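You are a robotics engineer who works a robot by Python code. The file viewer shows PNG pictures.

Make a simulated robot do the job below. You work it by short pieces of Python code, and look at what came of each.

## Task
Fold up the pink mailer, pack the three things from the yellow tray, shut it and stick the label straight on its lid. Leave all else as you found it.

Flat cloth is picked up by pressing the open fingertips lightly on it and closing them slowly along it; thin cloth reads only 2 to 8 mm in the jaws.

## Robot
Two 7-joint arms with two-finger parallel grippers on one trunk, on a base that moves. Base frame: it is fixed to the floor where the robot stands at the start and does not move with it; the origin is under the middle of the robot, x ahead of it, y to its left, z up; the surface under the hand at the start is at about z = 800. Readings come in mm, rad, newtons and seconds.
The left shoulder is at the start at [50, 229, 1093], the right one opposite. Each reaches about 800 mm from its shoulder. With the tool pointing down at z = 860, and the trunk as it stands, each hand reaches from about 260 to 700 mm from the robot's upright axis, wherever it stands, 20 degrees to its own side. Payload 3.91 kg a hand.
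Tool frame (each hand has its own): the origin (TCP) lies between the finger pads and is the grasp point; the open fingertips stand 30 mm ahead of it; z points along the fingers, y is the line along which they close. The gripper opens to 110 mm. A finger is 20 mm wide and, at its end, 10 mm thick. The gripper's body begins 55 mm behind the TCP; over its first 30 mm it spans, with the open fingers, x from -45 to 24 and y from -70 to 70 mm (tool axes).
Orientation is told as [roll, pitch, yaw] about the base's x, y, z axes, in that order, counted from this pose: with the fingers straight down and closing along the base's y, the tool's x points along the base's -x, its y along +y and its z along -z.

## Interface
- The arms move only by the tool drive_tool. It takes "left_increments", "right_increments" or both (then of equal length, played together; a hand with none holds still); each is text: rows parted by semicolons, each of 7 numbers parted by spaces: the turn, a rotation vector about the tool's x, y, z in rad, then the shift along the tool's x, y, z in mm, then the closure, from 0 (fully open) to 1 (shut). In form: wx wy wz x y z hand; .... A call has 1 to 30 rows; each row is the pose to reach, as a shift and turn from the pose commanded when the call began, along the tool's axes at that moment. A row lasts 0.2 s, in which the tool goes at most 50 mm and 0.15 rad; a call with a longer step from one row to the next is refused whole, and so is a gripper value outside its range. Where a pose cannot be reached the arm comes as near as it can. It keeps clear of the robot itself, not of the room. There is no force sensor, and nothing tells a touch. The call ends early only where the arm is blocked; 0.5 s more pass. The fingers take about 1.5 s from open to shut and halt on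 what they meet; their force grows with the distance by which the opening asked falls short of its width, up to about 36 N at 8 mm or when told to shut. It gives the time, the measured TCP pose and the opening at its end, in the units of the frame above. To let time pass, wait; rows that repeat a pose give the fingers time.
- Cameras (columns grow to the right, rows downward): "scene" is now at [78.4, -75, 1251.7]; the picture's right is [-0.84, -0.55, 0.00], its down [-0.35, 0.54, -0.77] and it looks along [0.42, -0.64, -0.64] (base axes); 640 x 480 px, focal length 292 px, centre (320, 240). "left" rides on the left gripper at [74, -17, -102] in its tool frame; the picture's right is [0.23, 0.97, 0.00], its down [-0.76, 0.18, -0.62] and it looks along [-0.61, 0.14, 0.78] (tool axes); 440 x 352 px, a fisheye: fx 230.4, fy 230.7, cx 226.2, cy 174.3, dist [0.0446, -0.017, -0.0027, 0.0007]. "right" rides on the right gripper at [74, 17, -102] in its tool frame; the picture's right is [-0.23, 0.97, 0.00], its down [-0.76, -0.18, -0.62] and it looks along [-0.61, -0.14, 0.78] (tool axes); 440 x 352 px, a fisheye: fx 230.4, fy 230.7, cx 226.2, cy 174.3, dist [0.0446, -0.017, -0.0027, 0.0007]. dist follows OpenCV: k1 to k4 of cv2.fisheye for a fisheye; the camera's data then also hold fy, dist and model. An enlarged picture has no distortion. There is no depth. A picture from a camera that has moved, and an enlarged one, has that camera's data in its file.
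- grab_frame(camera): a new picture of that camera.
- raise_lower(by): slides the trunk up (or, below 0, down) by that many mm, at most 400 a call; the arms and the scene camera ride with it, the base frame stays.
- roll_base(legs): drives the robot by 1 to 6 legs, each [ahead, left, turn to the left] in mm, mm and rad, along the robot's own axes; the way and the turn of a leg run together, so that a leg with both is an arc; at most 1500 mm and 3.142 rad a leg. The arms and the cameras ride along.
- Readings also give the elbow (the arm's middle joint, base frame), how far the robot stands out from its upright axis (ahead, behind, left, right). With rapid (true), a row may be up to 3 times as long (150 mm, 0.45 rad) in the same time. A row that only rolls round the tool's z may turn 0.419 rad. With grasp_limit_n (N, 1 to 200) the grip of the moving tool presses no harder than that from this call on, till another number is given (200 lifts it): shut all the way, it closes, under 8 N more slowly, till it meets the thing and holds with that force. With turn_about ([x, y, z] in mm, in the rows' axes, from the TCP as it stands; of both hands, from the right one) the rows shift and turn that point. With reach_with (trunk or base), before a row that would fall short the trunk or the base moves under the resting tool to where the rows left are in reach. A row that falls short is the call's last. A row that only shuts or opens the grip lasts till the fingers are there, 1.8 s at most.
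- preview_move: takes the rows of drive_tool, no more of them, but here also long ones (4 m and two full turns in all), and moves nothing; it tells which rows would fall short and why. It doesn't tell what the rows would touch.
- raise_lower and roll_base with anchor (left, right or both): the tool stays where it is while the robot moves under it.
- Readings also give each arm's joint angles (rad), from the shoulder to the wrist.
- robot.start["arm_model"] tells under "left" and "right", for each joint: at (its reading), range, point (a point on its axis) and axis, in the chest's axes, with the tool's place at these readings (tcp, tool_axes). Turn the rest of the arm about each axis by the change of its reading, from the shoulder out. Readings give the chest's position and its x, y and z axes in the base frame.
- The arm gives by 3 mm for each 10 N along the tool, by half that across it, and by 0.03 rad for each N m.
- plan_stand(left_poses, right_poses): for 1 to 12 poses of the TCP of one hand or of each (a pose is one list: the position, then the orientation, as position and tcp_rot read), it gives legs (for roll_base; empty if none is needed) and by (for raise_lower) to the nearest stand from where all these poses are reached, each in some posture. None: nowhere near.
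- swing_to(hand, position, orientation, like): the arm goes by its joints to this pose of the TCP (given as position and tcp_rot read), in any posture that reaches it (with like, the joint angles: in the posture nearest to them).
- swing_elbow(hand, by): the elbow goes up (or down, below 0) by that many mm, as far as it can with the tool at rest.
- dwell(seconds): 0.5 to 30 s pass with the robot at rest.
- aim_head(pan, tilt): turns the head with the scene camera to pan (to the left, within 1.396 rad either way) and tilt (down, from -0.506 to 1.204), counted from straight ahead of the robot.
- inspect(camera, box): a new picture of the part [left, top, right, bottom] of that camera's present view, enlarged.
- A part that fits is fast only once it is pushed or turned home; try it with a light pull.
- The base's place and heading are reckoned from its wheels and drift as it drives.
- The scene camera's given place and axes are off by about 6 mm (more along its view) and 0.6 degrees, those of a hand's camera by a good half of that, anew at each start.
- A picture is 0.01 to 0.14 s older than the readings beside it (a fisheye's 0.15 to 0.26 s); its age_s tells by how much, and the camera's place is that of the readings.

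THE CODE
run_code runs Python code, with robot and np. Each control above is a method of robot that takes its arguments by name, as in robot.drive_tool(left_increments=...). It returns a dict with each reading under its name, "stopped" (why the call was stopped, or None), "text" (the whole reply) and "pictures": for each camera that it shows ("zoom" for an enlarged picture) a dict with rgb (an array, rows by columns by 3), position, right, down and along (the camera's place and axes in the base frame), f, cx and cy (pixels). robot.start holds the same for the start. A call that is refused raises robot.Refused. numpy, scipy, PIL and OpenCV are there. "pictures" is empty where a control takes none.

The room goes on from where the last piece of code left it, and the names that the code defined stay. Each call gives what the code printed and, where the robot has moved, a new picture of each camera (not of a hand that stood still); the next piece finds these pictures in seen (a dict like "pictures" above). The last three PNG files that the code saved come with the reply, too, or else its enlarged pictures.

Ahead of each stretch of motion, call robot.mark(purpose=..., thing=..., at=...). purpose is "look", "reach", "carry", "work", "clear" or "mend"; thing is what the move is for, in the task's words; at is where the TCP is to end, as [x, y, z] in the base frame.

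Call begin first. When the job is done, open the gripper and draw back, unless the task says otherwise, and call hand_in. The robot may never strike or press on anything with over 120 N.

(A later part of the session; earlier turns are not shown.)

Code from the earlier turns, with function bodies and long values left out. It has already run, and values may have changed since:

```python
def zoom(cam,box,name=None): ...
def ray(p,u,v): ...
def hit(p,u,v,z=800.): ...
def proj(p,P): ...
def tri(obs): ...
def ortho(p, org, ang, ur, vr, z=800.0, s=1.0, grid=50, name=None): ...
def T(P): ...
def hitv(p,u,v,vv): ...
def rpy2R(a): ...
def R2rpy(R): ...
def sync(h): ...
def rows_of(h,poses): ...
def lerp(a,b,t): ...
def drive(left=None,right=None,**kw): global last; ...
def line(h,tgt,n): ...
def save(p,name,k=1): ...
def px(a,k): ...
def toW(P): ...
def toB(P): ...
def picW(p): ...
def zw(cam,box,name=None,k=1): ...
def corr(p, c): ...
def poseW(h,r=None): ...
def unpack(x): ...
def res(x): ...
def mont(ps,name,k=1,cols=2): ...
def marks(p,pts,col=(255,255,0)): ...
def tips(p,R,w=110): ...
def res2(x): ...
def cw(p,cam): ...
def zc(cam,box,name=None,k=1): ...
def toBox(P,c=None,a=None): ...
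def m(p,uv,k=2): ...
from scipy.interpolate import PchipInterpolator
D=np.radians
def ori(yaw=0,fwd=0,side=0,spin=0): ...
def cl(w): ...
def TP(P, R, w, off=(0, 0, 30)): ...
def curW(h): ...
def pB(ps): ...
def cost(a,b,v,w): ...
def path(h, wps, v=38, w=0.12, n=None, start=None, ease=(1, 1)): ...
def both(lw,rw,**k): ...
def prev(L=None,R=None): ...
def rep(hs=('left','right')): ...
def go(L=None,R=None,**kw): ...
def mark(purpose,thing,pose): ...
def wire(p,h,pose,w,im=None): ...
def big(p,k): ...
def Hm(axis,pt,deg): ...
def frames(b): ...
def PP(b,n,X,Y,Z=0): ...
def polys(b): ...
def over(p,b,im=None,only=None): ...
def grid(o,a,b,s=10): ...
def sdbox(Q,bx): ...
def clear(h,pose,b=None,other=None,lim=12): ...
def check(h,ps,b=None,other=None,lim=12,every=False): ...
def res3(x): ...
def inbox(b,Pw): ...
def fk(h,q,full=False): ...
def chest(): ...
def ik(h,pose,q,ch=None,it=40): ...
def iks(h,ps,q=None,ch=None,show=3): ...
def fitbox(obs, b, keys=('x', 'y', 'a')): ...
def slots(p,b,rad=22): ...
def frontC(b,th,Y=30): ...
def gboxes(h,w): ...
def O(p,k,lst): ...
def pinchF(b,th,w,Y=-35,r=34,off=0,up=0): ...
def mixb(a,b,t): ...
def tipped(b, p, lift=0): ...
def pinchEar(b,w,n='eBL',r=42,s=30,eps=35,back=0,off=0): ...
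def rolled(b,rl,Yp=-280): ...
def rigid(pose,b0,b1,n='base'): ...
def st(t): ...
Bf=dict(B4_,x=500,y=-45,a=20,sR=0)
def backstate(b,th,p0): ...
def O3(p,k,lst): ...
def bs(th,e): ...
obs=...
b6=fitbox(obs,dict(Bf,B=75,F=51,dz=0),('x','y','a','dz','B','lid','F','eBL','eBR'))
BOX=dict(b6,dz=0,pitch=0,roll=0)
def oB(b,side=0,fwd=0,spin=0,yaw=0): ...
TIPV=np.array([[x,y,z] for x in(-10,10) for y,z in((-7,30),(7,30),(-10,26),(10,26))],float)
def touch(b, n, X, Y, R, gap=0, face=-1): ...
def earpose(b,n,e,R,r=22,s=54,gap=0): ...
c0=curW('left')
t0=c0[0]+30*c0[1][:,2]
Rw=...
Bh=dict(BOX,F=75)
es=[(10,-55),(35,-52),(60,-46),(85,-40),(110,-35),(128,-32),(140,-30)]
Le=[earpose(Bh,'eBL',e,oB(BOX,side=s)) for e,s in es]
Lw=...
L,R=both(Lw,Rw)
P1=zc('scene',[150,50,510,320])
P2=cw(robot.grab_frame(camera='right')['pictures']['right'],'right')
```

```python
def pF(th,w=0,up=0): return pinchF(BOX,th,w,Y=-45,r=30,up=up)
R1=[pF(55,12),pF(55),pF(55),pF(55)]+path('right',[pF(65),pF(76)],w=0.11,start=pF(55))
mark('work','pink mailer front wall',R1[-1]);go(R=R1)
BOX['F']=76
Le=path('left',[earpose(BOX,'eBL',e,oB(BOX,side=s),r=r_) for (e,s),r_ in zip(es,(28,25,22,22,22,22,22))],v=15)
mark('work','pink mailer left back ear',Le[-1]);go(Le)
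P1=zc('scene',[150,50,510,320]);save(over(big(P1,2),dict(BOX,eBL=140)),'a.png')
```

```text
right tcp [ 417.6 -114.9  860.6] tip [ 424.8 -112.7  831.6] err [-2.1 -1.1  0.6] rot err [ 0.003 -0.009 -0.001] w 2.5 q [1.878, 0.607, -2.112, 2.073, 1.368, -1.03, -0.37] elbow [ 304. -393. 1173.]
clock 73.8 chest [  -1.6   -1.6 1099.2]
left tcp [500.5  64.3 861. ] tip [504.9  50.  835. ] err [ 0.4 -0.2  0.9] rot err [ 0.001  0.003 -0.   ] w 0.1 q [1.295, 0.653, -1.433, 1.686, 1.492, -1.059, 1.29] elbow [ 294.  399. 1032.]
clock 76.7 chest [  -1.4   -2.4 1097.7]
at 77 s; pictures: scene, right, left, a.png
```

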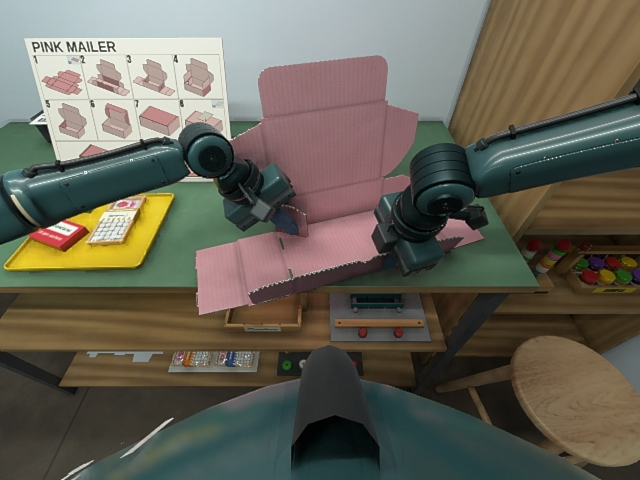

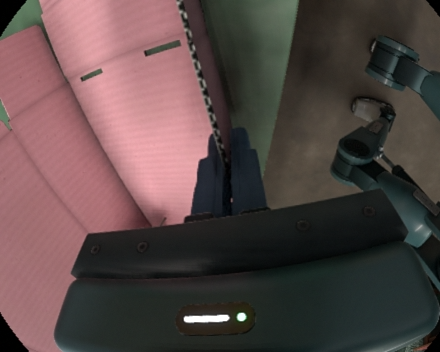

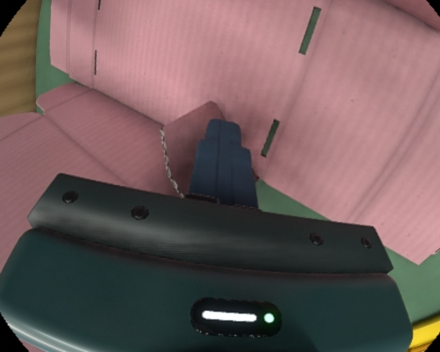

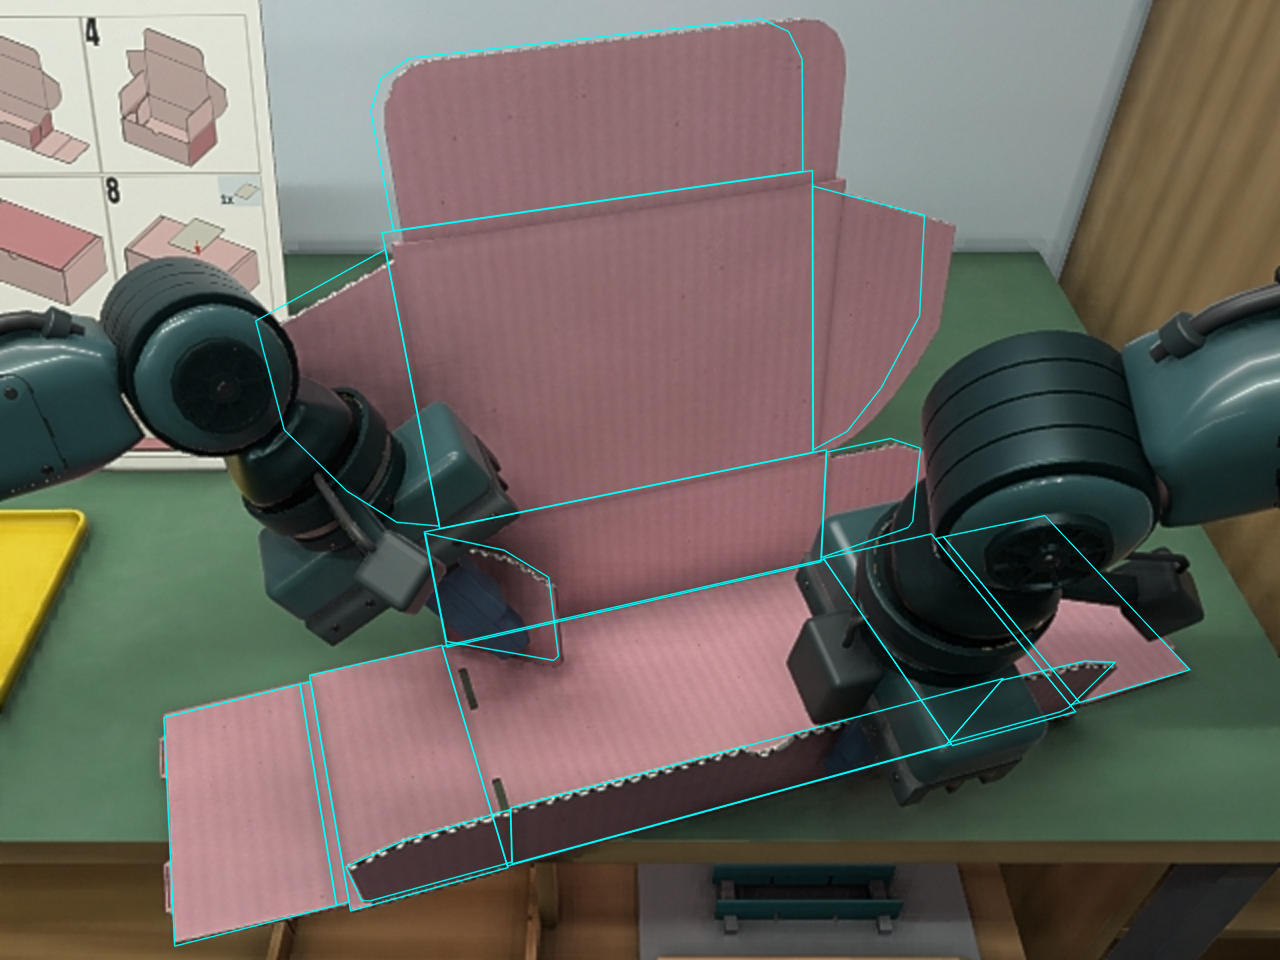

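```python
def TB(X,Y,Z,R,w=0,b=None): return TP(PP(b or BOX,'base',X,Y,Z),R,w)
Lw=[TB(12,112,38,oB(BOX,side=-34))+(18,),TB(-4,168,48,oB(BOX,side=-40))+(25,),TB(-62,208,64,oB(BOX,side=-42)),TB(-118,196,56,oB(BOX,side=-42)),earpose(BOX,'eFL',0,oB(BOX,side=-42),r=32,gap=9)+(20,)]
L1=path('left',Lw,v=30)
ef=[(12,-42),(35,-42),(60,-41),(85,-39),(110,-36),(128,-34),(143,-32)]
Le=[earpose(BOX,'eFL',e,oB(BOX,side=s),r=30) for e,s in ef]
check('left',L1,dict(BOX,eBL=72),pF(76));iks('left',L1+Le,show=0)
for (e,s),l in zip(ef,Le): print(e,inbox(BOX,l[0]+30*l[1][:,2]).round(0),clear('left',l,dict(BOX,eBL=75,eFL=e),pF(76)))
L2=path('left',Le,v=15,start=L1[-1]);prev(L1+L2)
```

```text
left 13 rows; nearest: {'fin+/eBL': (-1.8, 2), 'fin-/eBL': (5.2, 2), 'tip+/eBL': (0.2, 3), 'tip-/eBL': (3.1, 3), 'tip+/eFL': (9.0, 12), 'fin+/eFL': (7.1, 12), 'tip-/eFL': (7.6, 12), 'fin-/eFL': (4.4, 12)}
left min margin (np.float64(0.06), 'j4', 9) worst err 0.0
12 [-87. 175.  28.] {'tip+/eFL': 4.3, 'fin+/eFL': 3.4, 'tip-/eFL': 1.8, 'fin-/eFL': -0.8}
35 [-66. 172.  33.] {'tip+/eFL': 6.6, 'fin+/eFL': 12.0, 'tip-/eFL': 1.5, 'fin-/eFL': 3.9}
60 [-45. 157.  38.] {'tip+/eFL': 7.7, 'tip-/eFL': 0.7, 'fin-/eFL': 7.4}
85 [-33. 132.  41.] {'tip+/eFL': 7.5, 'tip-/eFL': 0.6, 'fin-/eFL': 10.2}
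110 [-32. 110.  41.] {'tip+/eFL': 6.9, 'tip-/eFL': 0.2, 'fin-/eFL': 10.9}
128 [-36.  95.  40.] {'tip+/eFL': 6.1, 'tip-/eFL': 1.8, 'fin-/eFL': 10.5}
143 [-43.  83.  39.] {'tip+/eFL': 5.1, 'tip-/eFL': 1.0, 'fin-/eFL': 9.8}
preview 25 rows: every row is in reach
at 77 s; pictures: scene
```

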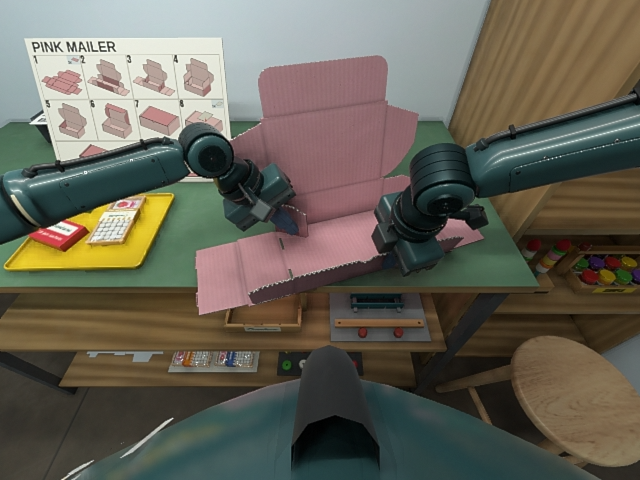

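```python
Lw=[earpose(BOX,'eBL',105,oB(BOX,side=-35),gap=2)+(20,),earpose(BOX,'eBL',68,oB(BOX,side=-40),r=26,gap=4)+(20,),TB(0,198,52,oB(BOX,side=-42)),TB(-62,214,62,oB(BOX,side=-42)),TB(-120,198,56,oB(BOX,side=-42)),earpose(BOX,'eFL',0,oB(BOX,side=-42),r=32,gap=11)+(20,)]
L1=path('left',Lw,v=32);check('left',L1[5:],dict(BOX,eBL=72),pF(76))
mark('reach','pink mailer left front ear',L1[-1]);go(L1)
P1=zc('scene',[200,150,360,270]);save(over(big(P1,2),dict(BOX,eBL=75)),'a.png')
```

```text
left 9 rows; nearest: {'tip+/eFL': (11.0, 8), 'fin+/eFL': (9.1, 8), 'tip-/eFL': (9.6, 8), 'fin-/eFL': (6.4, 8)}
left tcp [332.2 105.3 851.3] tip [338.3  86.2 829. ] err [ 1.1 -2.5  1.8] rot err [ 0.002 -0.003  0.003] w 0.1 q [1.042, 1.143, -1.435, 2.372, 1.201, -0.754, 1.524] elbow [ 176.  500. 1025.]
clock 79.8 chest [  -1.    -2.8 1096.2]
at 80 s; pictures: scene, left, a.png
```

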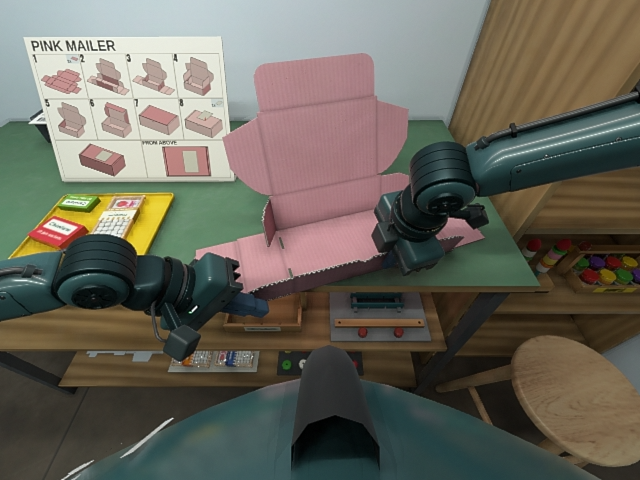

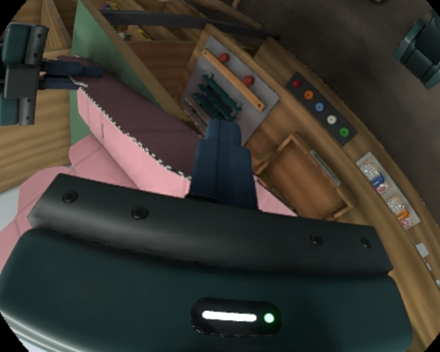

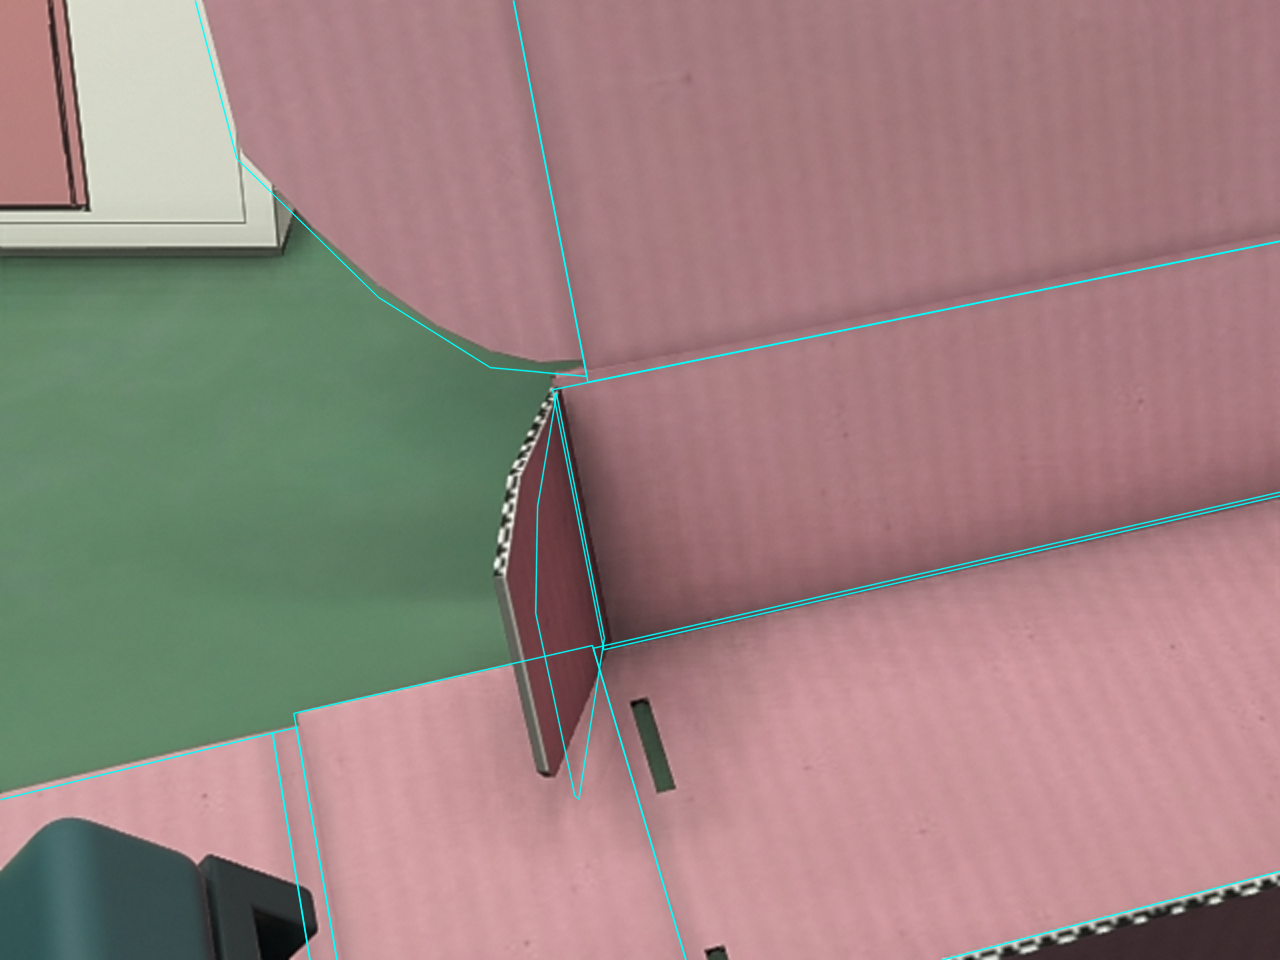

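```python
BOX.update(B=74,eBL=68)
Le=[earpose(BOX,'eFL',e,oB(BOX,side=s),r=30) for e,s in ef[:-1]+[(146,-32)]]
L2=path('left',Le,v=15)
def C2(Y,h,X,el,w=0,sy=1,b=None):
    # back corner of the leading (upper) finger at (X,sy*Y,h); el: the tool's elevation, coming from that side
    b=b or BOX;R=oB(b,side=-sy*(90-el));return TP(PP(b,'base',X,sy*Y,h),R,w,(0,-sy*(w/2+9),27))
def pol(R_,psi): return 121.5+R_*np.cos(D(psi)),-1.5+R_*np.sin(D(psi))
Lw=[earpose(BOX,'eFL',108,oB(BOX,side=-36),r=30,gap=2)+(20,),earpose(BOX,'eFL',66,oB(BOX,side=-44),r=30,gap=4)+(20,),TB(-62,205,36,oB(BOX,side=-54)),C2(250,8,-104,26),C2(260,-22,-96,22)+(20,),C2(262,-22,-57,22)+(18,)]
L3=path('left',Lw,v=30,start=L2[-1])
check('left',L3[5:],dict(BOX,eFL=70),pF(76));iks('left',L2+L3,show=5);prev(L2+L3)
```

```text
left 9 rows; nearest: {'fin-/rL': (8.0, 8)}
0 [ 1.05  1.16 -1.43  2.35  1.25 -0.74  1.47] 0.0 0.0 elb [ 173.  503. 1028.] wr [299. 232. 992.]
5 [ 1.15  1.03 -1.4   2.14  1.44 -0.83  1.34] 0.0 0.0 elb [ 211.  482. 1028.] wr [ 365.  225. 1009.]
10 [ 1.26  0.74 -1.44  2.01  1.33 -1.03  1.56] 0.0 0.0 elb [ 281.  420. 1024.] wr [ 392.  141. 1027.]
15 [ 1.15  0.99 -1.39  2.11  1.44 -0.83  1.35] 0.0 0.0 elb [ 220.  475. 1024.] wr [ 373.  217. 1009.]
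20 [ 0.61  1.48 -1.32  2.22  2.52 -0.35 -0.1 ] 0.0 0.0 elb [  80.  533. 1060.] wr [262. 346. 911.]
25 [-0.04  1.24 -0.57  1.92  2.47 -0.64 -0.18] 0.0 0.0 elb [ 61. 516. 984.] wr [298. 384. 854.]
left min margin (np.float64(0.16), 'j4', 0) worst err 0.0
preview 26 rows: every row is in reach
at 80 s; pictures: scene
```

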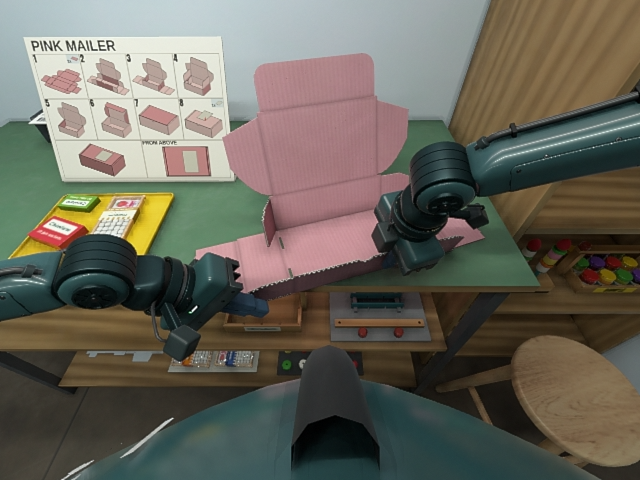

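```python
mark('work','pink mailer left front ear',L2[-1]);go(L2)
Pe=zc('scene',[200,180,400,330])
mark('reach','pink mailer left side wall',L3[-1]);go(L3);rep(['right'])
P1=zc('scene',[170,170,390,335]);save(over(big(Pe,1.5),dict(BOX,eFL=146)),'a.png');save(over(big(P1,2),dict(BOX,eFL=70)),'b.png')
```

```text
left tcp [422.4  34.9 864.2] tip [427.2  19.7 838.8] err [ 1.2 -0.8 -2.4] rot err [-0.001 -0.002 -0.002] w 0.1 q [1.248, 0.705, -1.438, 2.004, 1.309, -1.04, 1.581] elbow [ 284.  412. 1021.]
clock 82.6 chest [  -1.    -2.8 1096.6]
left tcp [349.2 214.2 784.4] tip [357.5 187.7 773.1] err [-2.  -2.1  1.6] rot err [ 0.001 -0.001 -0.002] w 0.1 q [0.276, 1.332, -0.979, 1.932, 2.721, -0.562, -0.384] elbow [  82.  526. 1015.]
clock 85.7 chest [  -2.2   -1.9 1097.7]
right tcp [ 419.4 -115.4  861.6] tip [ 426.5 -113.2  832.5] err [-0.3 -1.5  1.6] rot err [ 0.    -0.007 -0.006] w 2.5 q [1.899, 0.602, -2.128, 2.073, 1.384, -1.019, -0.368] elbow [ 305. -390. 1173.]
clock 85.7 chest [  -2.2   -1.9 1097.7]
at 86 s; pictures: scene, left, a.png, b.png
```

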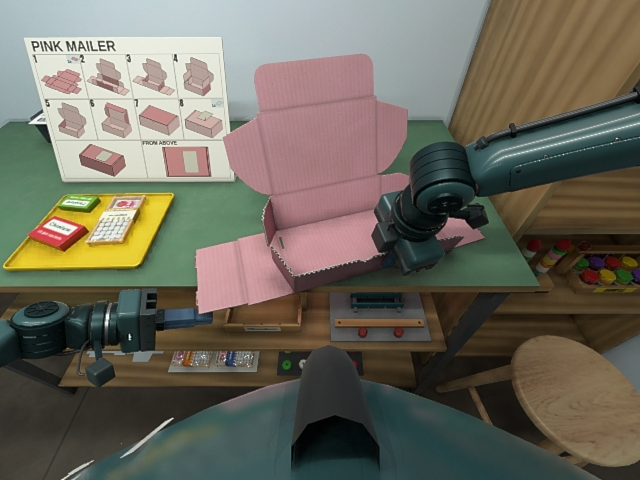

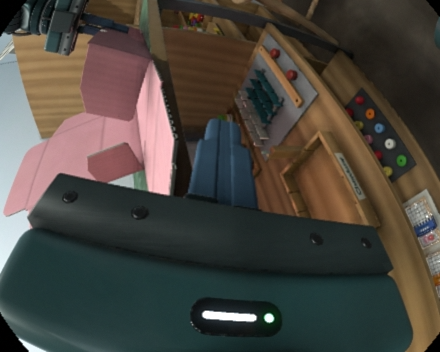

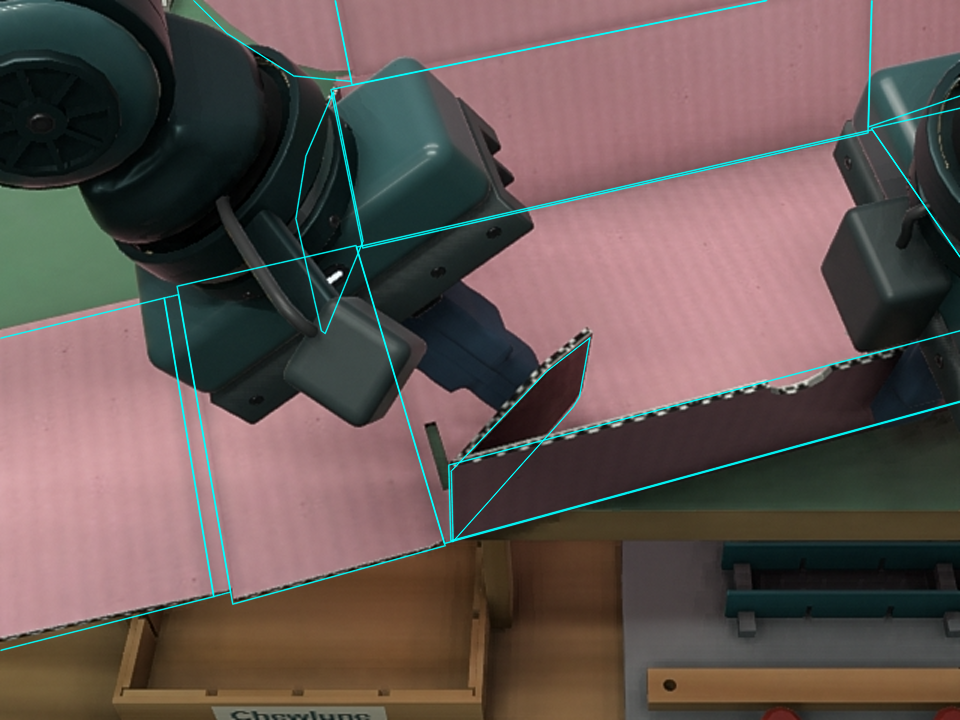

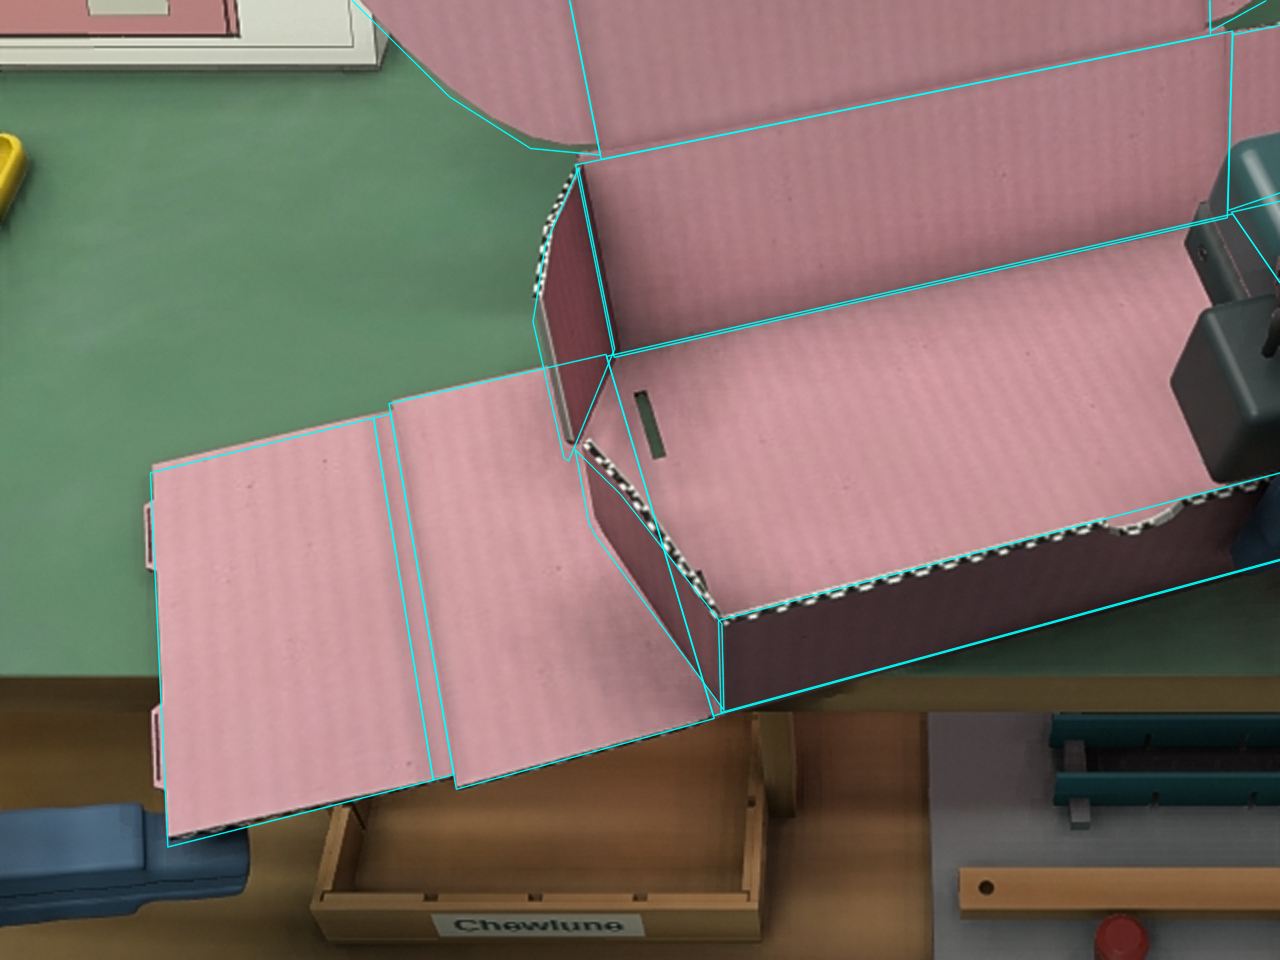

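```python
BOX.update(eFL=71,B=73.5)
def rollpose(b,side,s,phi,rho,tau,w,X=-6,gap=0,fwd=0):
    sy=1 if side=='L' else -1;bb=dict(b,**{'s'+side:s,'r'+side:phi});M=frames(bb)['r'+side];R=oB(b,side=-sy*tau,fwd=fwd)
    N=-M[:3,2];P=(M@[X,sy*(203.4+rho),-1.2,1])[:3]+N*(1.5+gap)
    V=np.array([[0,-sy*(w/2+dy),z] for dy,z in((0,30),(7,30),(10,26))]);k=((V@R.T)@N).argmin()
    return TP(P,R,w,V[k])
def F1tip(b,pose,sy=1):
    w=110*(1-pose[2]);return inbox(b,pose[0]+pose[1]@[0,sy*w/2,30]).round(0)
A=[C2(*pol(141,0),-57,22)+(10,),C2(*pol(140,14),-54,22),C2(*pol(137,30),-44,25),C2(*pol(127,48),-30,34),C2(*pol(119,66),-18,45,8),C2(*pol(116,84),-10,56,30),rollpose(BOX,'L',90,32,44,26,56)]
SA=[(0,0),(11,5),(25,11),(41,17),(58,22),(75,27),(90,32)]
RB=[(50,48,25,70),(62,50,25,72),(76,51,24,62),(90,52,22,58),(108,53,12,56)]
Bp=[rollpose(BOX,'L',90,*x) for x in RB]
for (s,ph),l in zip(SA+[(90,x[0]) for x in RB],A+Bp):
    print(s,ph,'F1',F1tip(BOX,l),clear('left',l[:3],dict(BOX,sL=s,rL=ph,eFL=89 if s>50 else 71,eBL=89 if s>50 else 68,F=76 if s<70 else 87),pF(87),lim=9))
LA=path('left',A,v=20,w=0.1);iks('left',LA+Bp,show=0);print(len(LA));prev(LA+Bp)
```

```text
0 0 F1 [-57. 263. -11.] {'tip+/rL': 4.2, 'fin+/rL': 8.4, 'tip-/rL': -4.4, 'fin-/rL': 7.3}
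11 5 F1 [-54. 258.  23.] {'tip+/rL': 6.1, 'fin+/rL': 8.4, 'tip-/rL': -3.9, 'fin-/rL': 5.7}
25 11 F1 [-44. 241.  58.] {'tip+/rL': 8.1, 'tip-/rL': -1.2, 'fin-/rL': 3.1}
41 17 F1 [-30. 209.  84.] {'tip+/rL': 6.3, 'tip-/rL': -2.0, 'fin-/rL': 3.2}
58 22 F1 [-18. 180.  93.] {'tip-/rL': -0.7, 'fin-/rL': 6.5}
75 27 F1 [-10. 164.  90.] {'tip-/rL': -2.0}
90 32 F1 [ -6. 155.  92.] {'tip-/rL': 1.1}
90 50 F1 [ -6. 153.  80.] {'tip-/rL': 1.3}
90 62 F1 [ -6. 147.  72.] {'tip-/rL': 1.9}
90 76 F1 [ -6. 125.  69.] {'tip+/eFL': 7.5, 'tip+/sL': 4.0, 'tip+/tL': 6.2, 'tip-/rL': 2.1}
90 90 F1 [ -6. 119.  60.] {'tip+/eFL': -0.7, 'tip+/sL': -0.6, 'tip+/tL': 3.6, 'tip-/rL': 2.8}
90 108 F1 [ -6. 121.  52.] {'tip+/eFL': 0.5, 'tip+/sL': -0.6, 'fin+/sL': 4.1, 'tip+/tL': 3.8, 'fin+/tL': 4.1, 'tip-/rL': 2.6}
left min margin (np.float64(0.32), 'j5', 0) worst err 0.0
16
preview 21 rows: every row is in reach
at 86 s; pictures: scene
```

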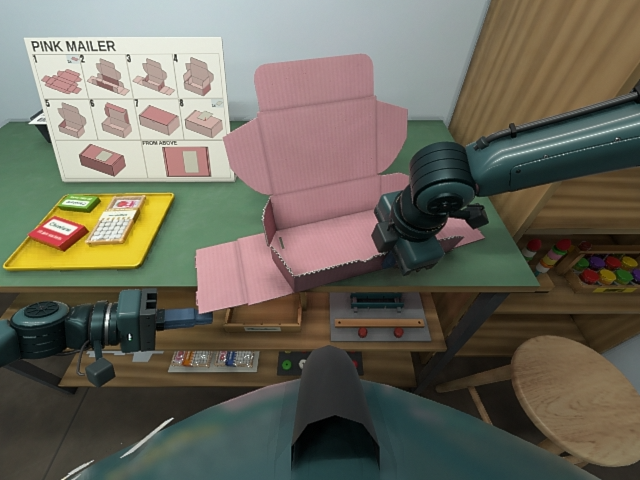

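```python
def rollpose(b,side,s,phi,rho,tau,y1=None,w=None,X=-6,gap=0,fwd=0):
    sy=1 if side=='L' else -1;bb=dict(b,**{'s'+side:s,'r'+side:phi});M=frames(bb)['r'+side];R=oB(b,side=-sy*tau,fwd=fwd)
    N=-M[:3,2];P=(M@[X,sy*(203.4+rho),-1.2,1])[:3]+N*(1.5+gap)
    V=np.array([[0,-sy*dy,z] for dy,z in((-3,0),(4,0),(7,-4))]);Cc=P-N*((V@R.T)@N).min()
    if w is None: w=(y1-sy*inbox(b,Cc)[1])/np.cos(D(tau))-3
    return TP(Cc,R,w,(0,-sy*(w/2+3),30))
A[-1]=rollpose(BOX,'L',90,32,42,26,w=56)
LA=path('left',A,v=19,w=0.1);n=len(LA)
hs=[inbox(BOX,l[0]+l[1]@[0,-110*(1-l[2])/2-9,27]) for l in LA];psi=[np.degrees(np.arctan2(h[2],h[1]-121.5)) for h in hs];print(np.round(psi))
RA=[pF(float(np.interp(p_,[58,84],[76,87]))) for p_ in psi]
mark('work','pink mailer left side wall',LA[-1]);go(LA,RA)
BOX.update(F=87,sL=90,rL=32,eFL=89,eBL=89)
P1=zc('scene',[190,130,410,295]);save(over(big(P1,2),BOX),'a.png')
P2=cw(robot.grab_frame(camera='right')['pictures']['right'],'right')
```

```text
[ -8.  -4.   1.   9.  17.  24.  31.  37.  44.  52.  60.  68.  77.  87.  97. 101.]
left tcp [443.6  91.9 934.5] tip [447.5  79.5 907.5] err [-1.1  1.6 -0.5] rot err [ 0.006 -0.001 -0.002] w 54.9 q [1.244, 0.747, -1.148, 1.95, 1.475, -1.393, 1.438] elbow [ 280.  425. 1029.]
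right tcp [ 429.6 -112.7  863. ] tip [ 431.2 -112.1  833.1] err [-1.  -2.3  1.3] rot err [ 0.006 -0.006 -0.008] w 2.5 q [1.864, 0.536, -2.079, 1.887, 1.662, -1.124, -0.588] elbow [ 318. -373. 1169.]
clock 89.2 chest [  -2.2   -1.6 1099.7]
at 89 s; pictures: scene, right, left, a.png
```

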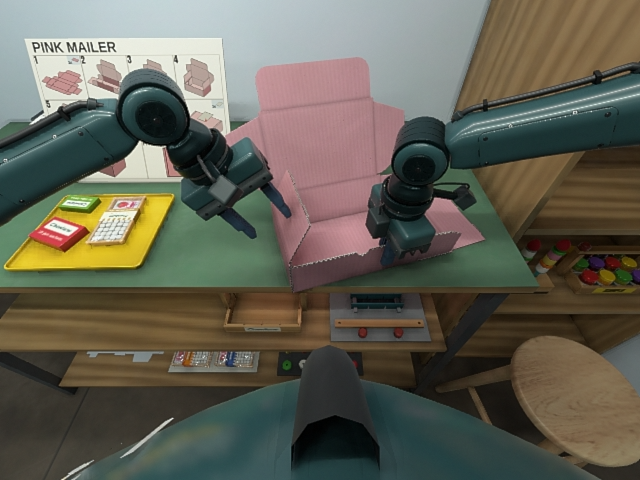

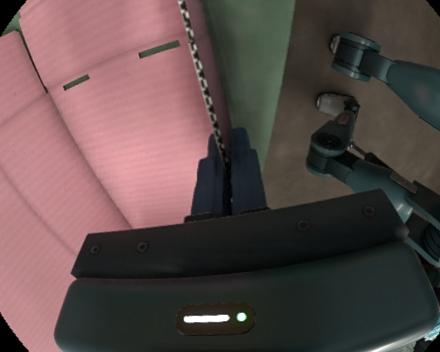

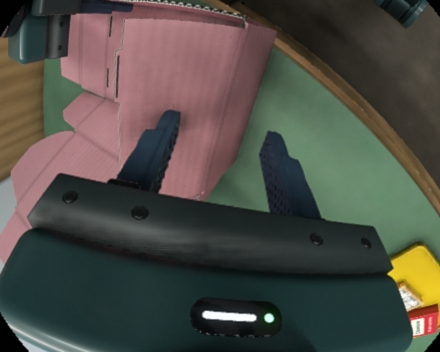

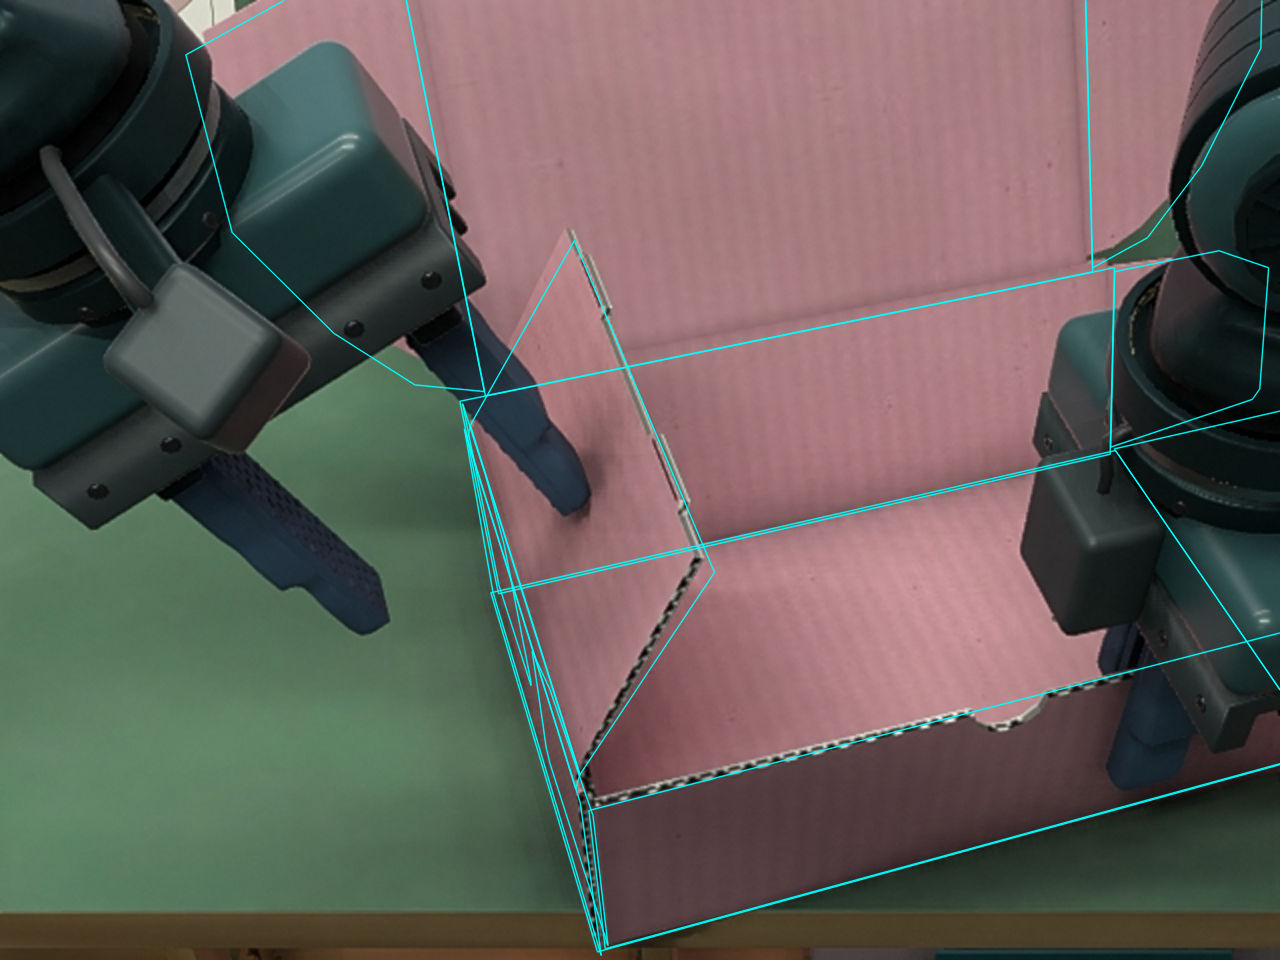

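```python
P3=zc('scene',[200,45,440,225],'a.png',2)
P4=zc('left',[90,0,300,215],'b.png',2)
```

```text
at 89 s; pictures: a.png, b.png
```

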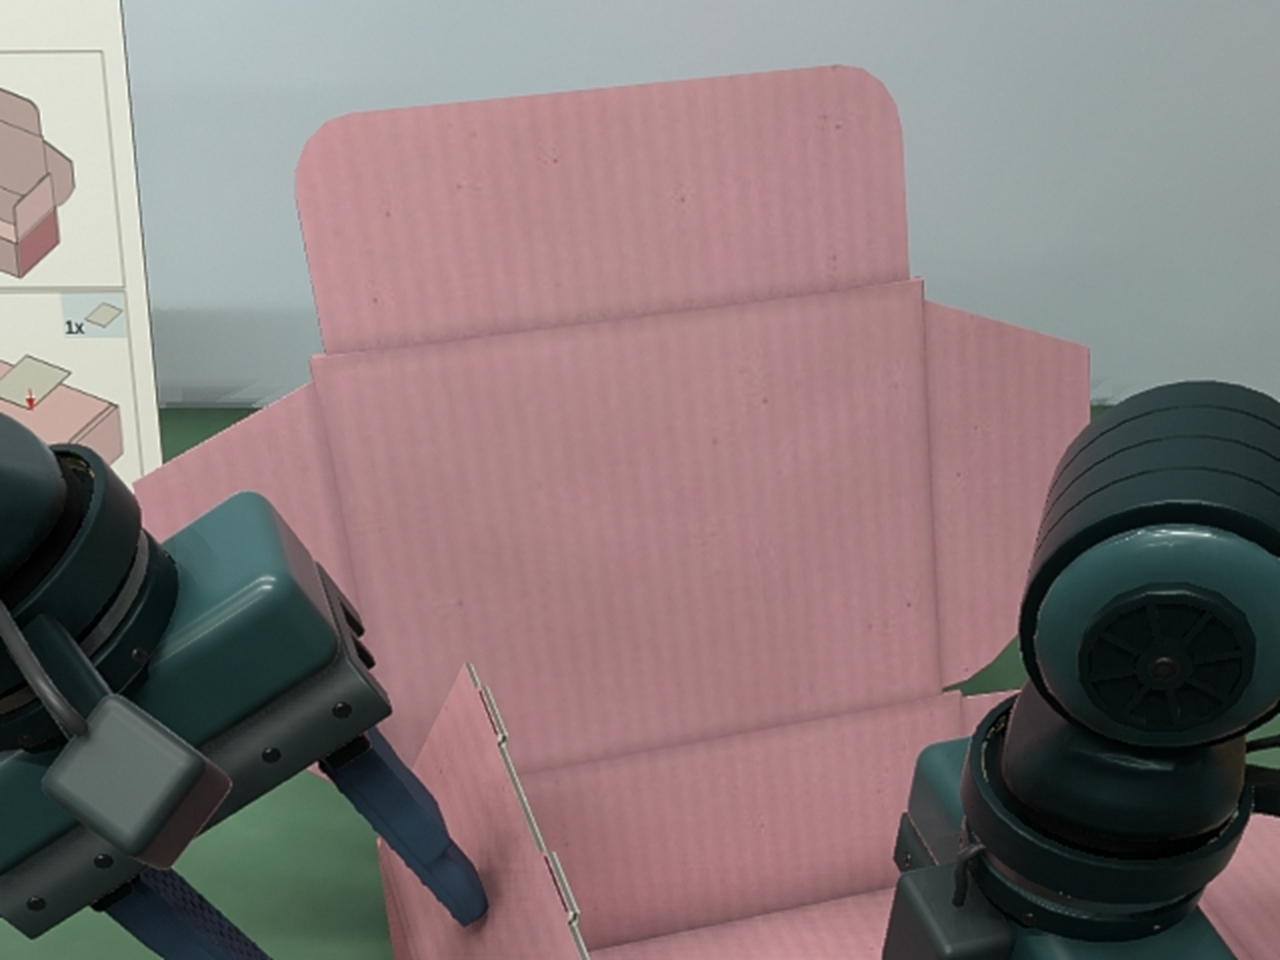

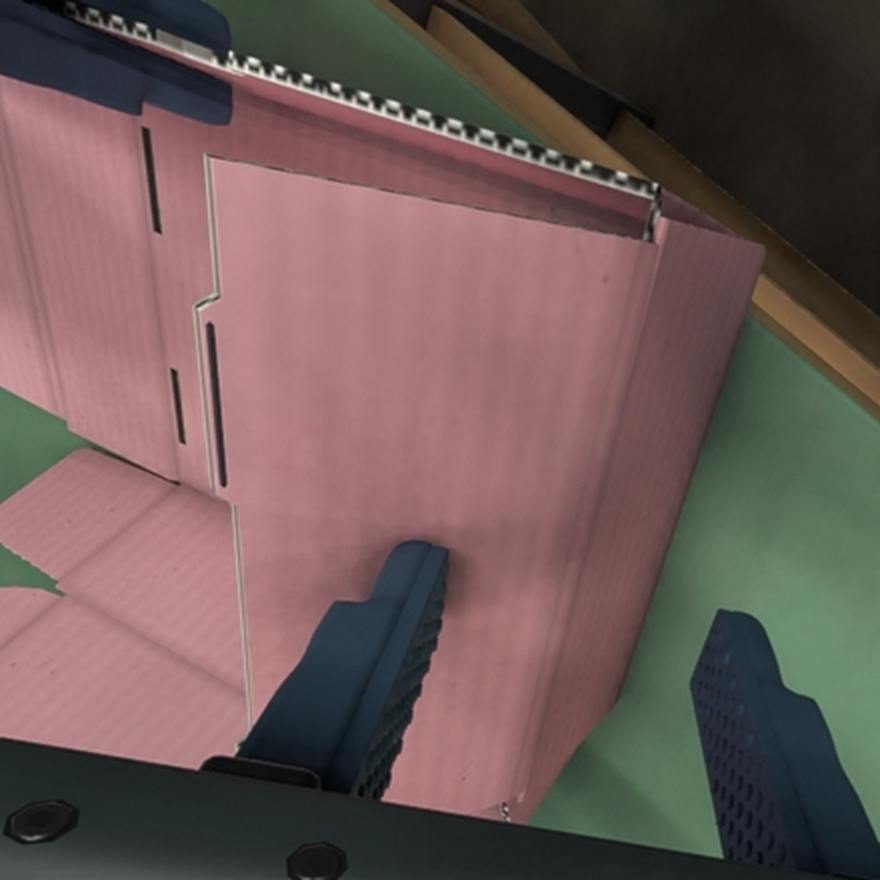

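```python
obs=O(P3,2,[((310,355),'lid',300,110),((924,279),'lid',300,-110),((1090,348),'wR',270,-176),((134,482),'wL',270,176),((960,691),'B',151.5,-119),((472,664),'rL',71,276.5)])
obs+=O(P4,2,[((207,155),'rL',-71,276.5),((152,180),'base',-40.6,-114.7),((179,406),'base',40.6,-114.7),((57,583),'B',151.5,-119),((659,196),'F',-151.5,119),((661,220),'sL',-78,197)])
b7=fitbox(obs,BOX,('x','y','a','B','lid','sL','rL','F'))
for B in(90,85,80,75,70): print(B,[inbox(BOX,PP(dict(BOX,B=B,eBL=90),'eBL',X,Y,-1.2)).round(1) for X,Y in((146.2,166.6),(133.5,191.2))])
```

```text
{'x': 494.3, 'y': -44.2, 'a': 16.3, 'B': 62.9, 'lid': 2.4, 'sL': 93.1, 'rL': 23.8, 'F': 85.7} resid [ 0.5  3.9 -0.2  1.9  0.2  1.  -0.7  2.8  0.9  0.2  0.5 -0.6  0.8  0.1 -2.7  0.3 -3.3  1.2 -3.5  3.4  4.8  1.4 -0.3  0.4]
90 [array([ 29.4, 119.4,  68.4]), array([  4.8, 119.4,  55.7])]
85 [array([ 35.6, 119.4,  72.3]), array([ 10. , 119.4,  61.8])]
80 [array([ 42.1, 119.4,  75.6]), array([ 15.7, 119.4,  67.4])]
75 [array([ 48.9, 119.4,  78.4]), array([ 21.9, 119.4,  72.5])]
70 [array([ 55.9, 119.4,  80.5]), array([ 28.5, 119.4,  77. ])]
at 89 s; pictures: none, as the robot has not moved
```

```python
Bp=[rollpose(BOX,'L',90,50,47,25,w=70),rollpose(BOX,'L',90,62,50,25,y1=143),rollpose(BOX,'L',90,76,52,24,y1=129),rollpose(BOX,'L',90,92,53,21,y1=123.5)]
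print([(F1tip(BOX,l),round(110*(1-l[2]))) for l in Bp])
LB=path('left',Bp,v=8,w=0.08)
mark('work','pink mailer left inner wall',LB[-1]);go(LB);rep(['right'])
BOX.update(rL=92,B=78)
P1=zc('scene',[190,45,470,310]);save(over(big(P1,2),BOX),'a.png')
P4=zc('left',[90,0,330,215],'b.png',2)
```

```text
[(array([ -6., 151.,  82.]), 70), (array([ -6., 143.,  74.]), 72), (array([ -6., 129.,  68.]), 64), (array([ -6., 124.,  58.]), 61)]
left tcp [455.7  58.5 909.1] tip [459.4  47.7 881.4] err [0.2 2.6 9.5] rot err [-0.02  -0.015 -0.001] w 59.9 q [1.244, 0.606, -1.218, 1.852, 1.384, -1.41, 1.478] elbow [ 303.  387. 1020.]
clock 91.3 chest [  -3.3   -0.3 1099. ]
right tcp [ 429.1 -112.6  862.7] tip [ 430.9 -112.   832.8] err [-1.4 -2.2  1. ] rot err [ 0.003 -0.011 -0.009] w 2.5 q [1.862, 0.532, -2.082, 1.887, 1.656, -1.122, -0.585] elbow [ 315. -375. 1168.]
clock 91.3 chest [  -3.3   -0.3 1099. ]
at 91 s; pictures: scene, left, a.png, b.png
```

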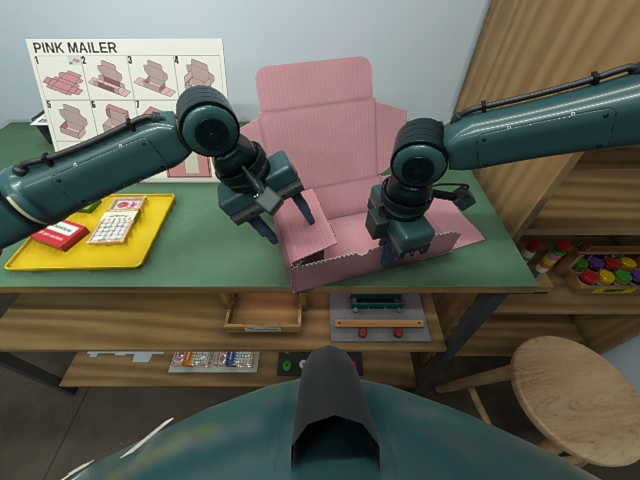

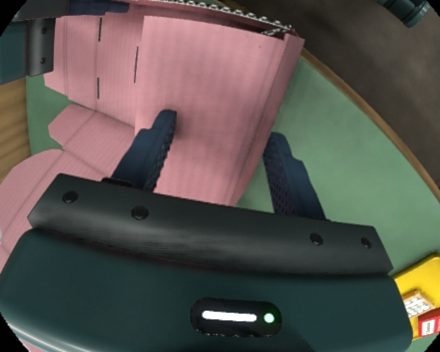

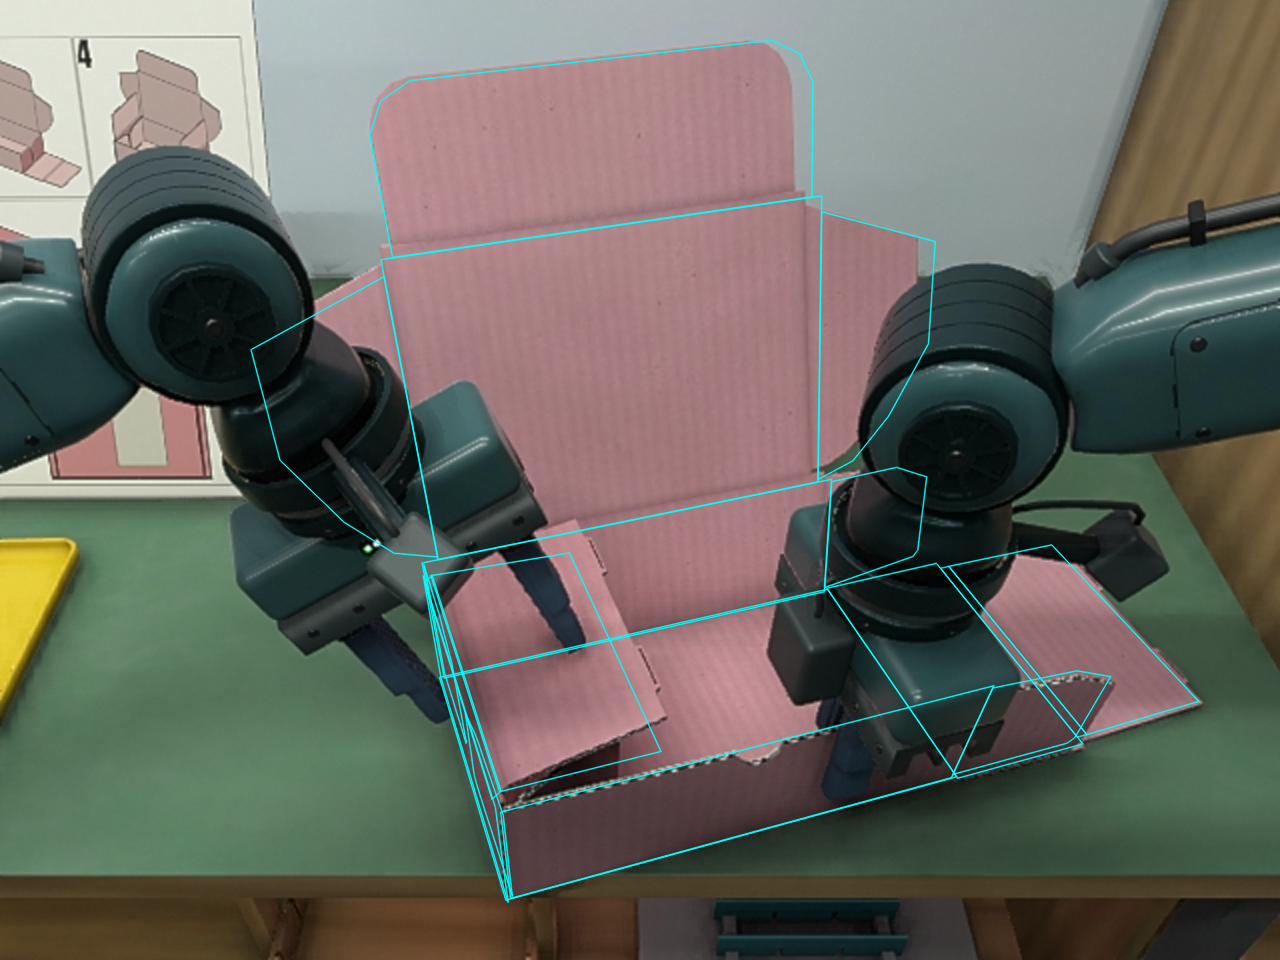

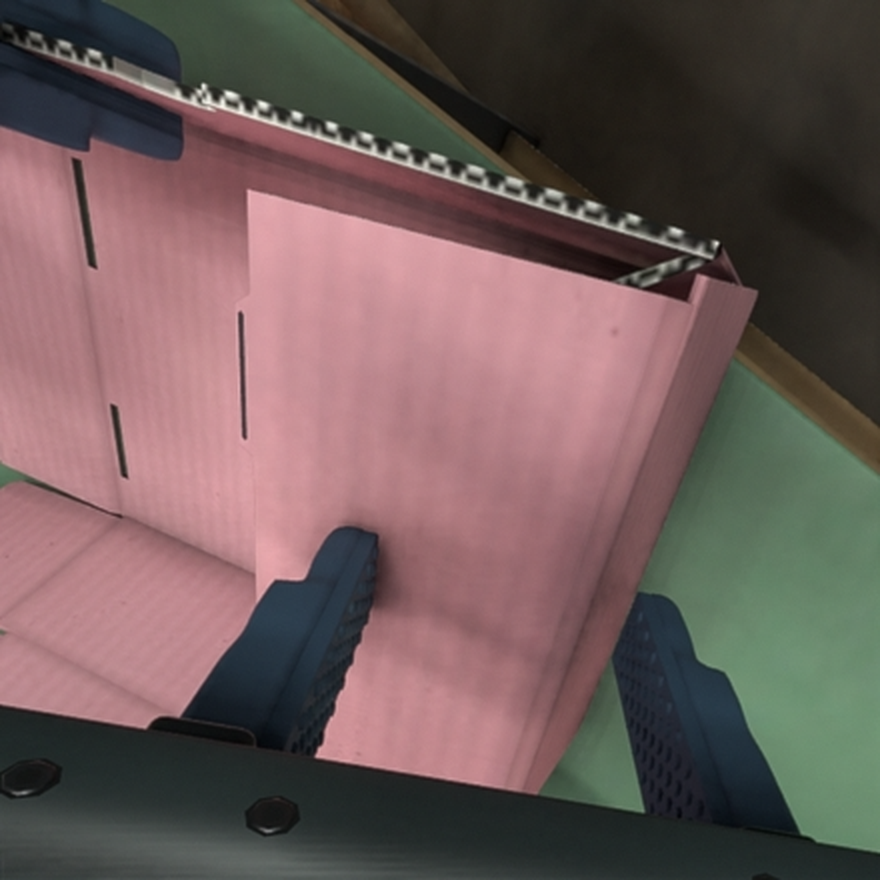

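```python
BOX.update(B=72,rL=65,eFL=90,eBL=100,a=17.3,x=493.6,y=-43.8)
Lu=rollpose(BOX,'L',90,64,50,34,y1=125.5);print(F1tip(BOX,Lu),110*(1-Lu[2]))
def onedge(b,p,Xp):
    f=PP(dict(b,pitch=0,dz=0),'base',Xp,0,-3);q=dict(b,pitch=-p,dz=0);d=f-PP(q,'base',Xp,0,-3)
    return dict(q,x=q['x']+d[0],y=q['y']+d[1],dz=d[2])
Be=dict(BOX,x=423.,y=-22.,a=-0.3)
sts=[mixb(BOX,Be,t) for t in(.3,.65,.95)]+[onedge(Be,p_,-25) for p_ in(5,13,22)]
c1=curW('right')
Lw=[rigid(Lu,BOX,b) for b in sts];Rw=[rigid(c1,BOX,b) for b in sts]
# one common timing for both hands
def rigidpaths(sts,b0,pl,pr,n):
    S=[b0]+sts;keys=('x','y','a','dz','pitch','roll');V=np.array([[b.get(k,0) for k in keys] for b in S],float)
    s=np.r_[0,np.cumsum([max(np.linalg.norm((a-b)[[0,1,3]])/3,np.abs((a-b)[[2,4,5]]).max()) for a,b in zip(V,V[1:])])];f=PchipInterpolator(s,V)
    wt=np.ones(n);wt[[0,-1]]=.4;t=np.cumsum(wt)/wt.sum()*s[-1];B=[dict(b0,**dict(zip(keys,f(min(x,s[-1]))))) for x in t]
    return [rigid(pl,b0,b) for b in B] if pl else None,[rigid(pr,b0,b) for b in B] if pr else None,B
L2,R2,Bq=rigidpaths(sts,BOX,Lu,c1,16)
L1=path('left',[Lu],v=8,w=0.08)
check('left',L2,None,R2);check('right',R2);iks('left',L1+L2,show=0);iks('right',R2,show=0);prev(L1+L2,[c1]*len(L1)+R2)
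print(clear('left',Lu,dict(BOX,B=91,lid=6),lim=25),clear('right',c1,dict(BOX,B=91,lid=6),lim=25))
```

```text
[ -6. 126.  70.] 58.57777894443434
left 16 rows; nearest: {}
right 16 rows; nearest: {}
left min margin (np.float64(0.17), 'j4', 20) worst err 0.0
right min margin (np.float64(0.16), 'j4', 15) worst err 0.0
preview 21 rows: every row is in reach
{'tip+/eFL': 8.9, 'tip+/eBL': 22.6, 'block/wL': 20.2, 'tip+/sL': 4.0, 'fin+/sL': 22.6, 'tip+/tL': 6.4, 'fin+/tL': 22.6, 'tip+/rL': 11.8, 'fin+/rL': 22.7, 'tip-/rL': 3.2} {'tip+/F': -0.1, 'fin+/F': -0.1, 'tip-/F': 0.0, 'fin-/F': 0.0}
at 91 s; pictures: scene
```

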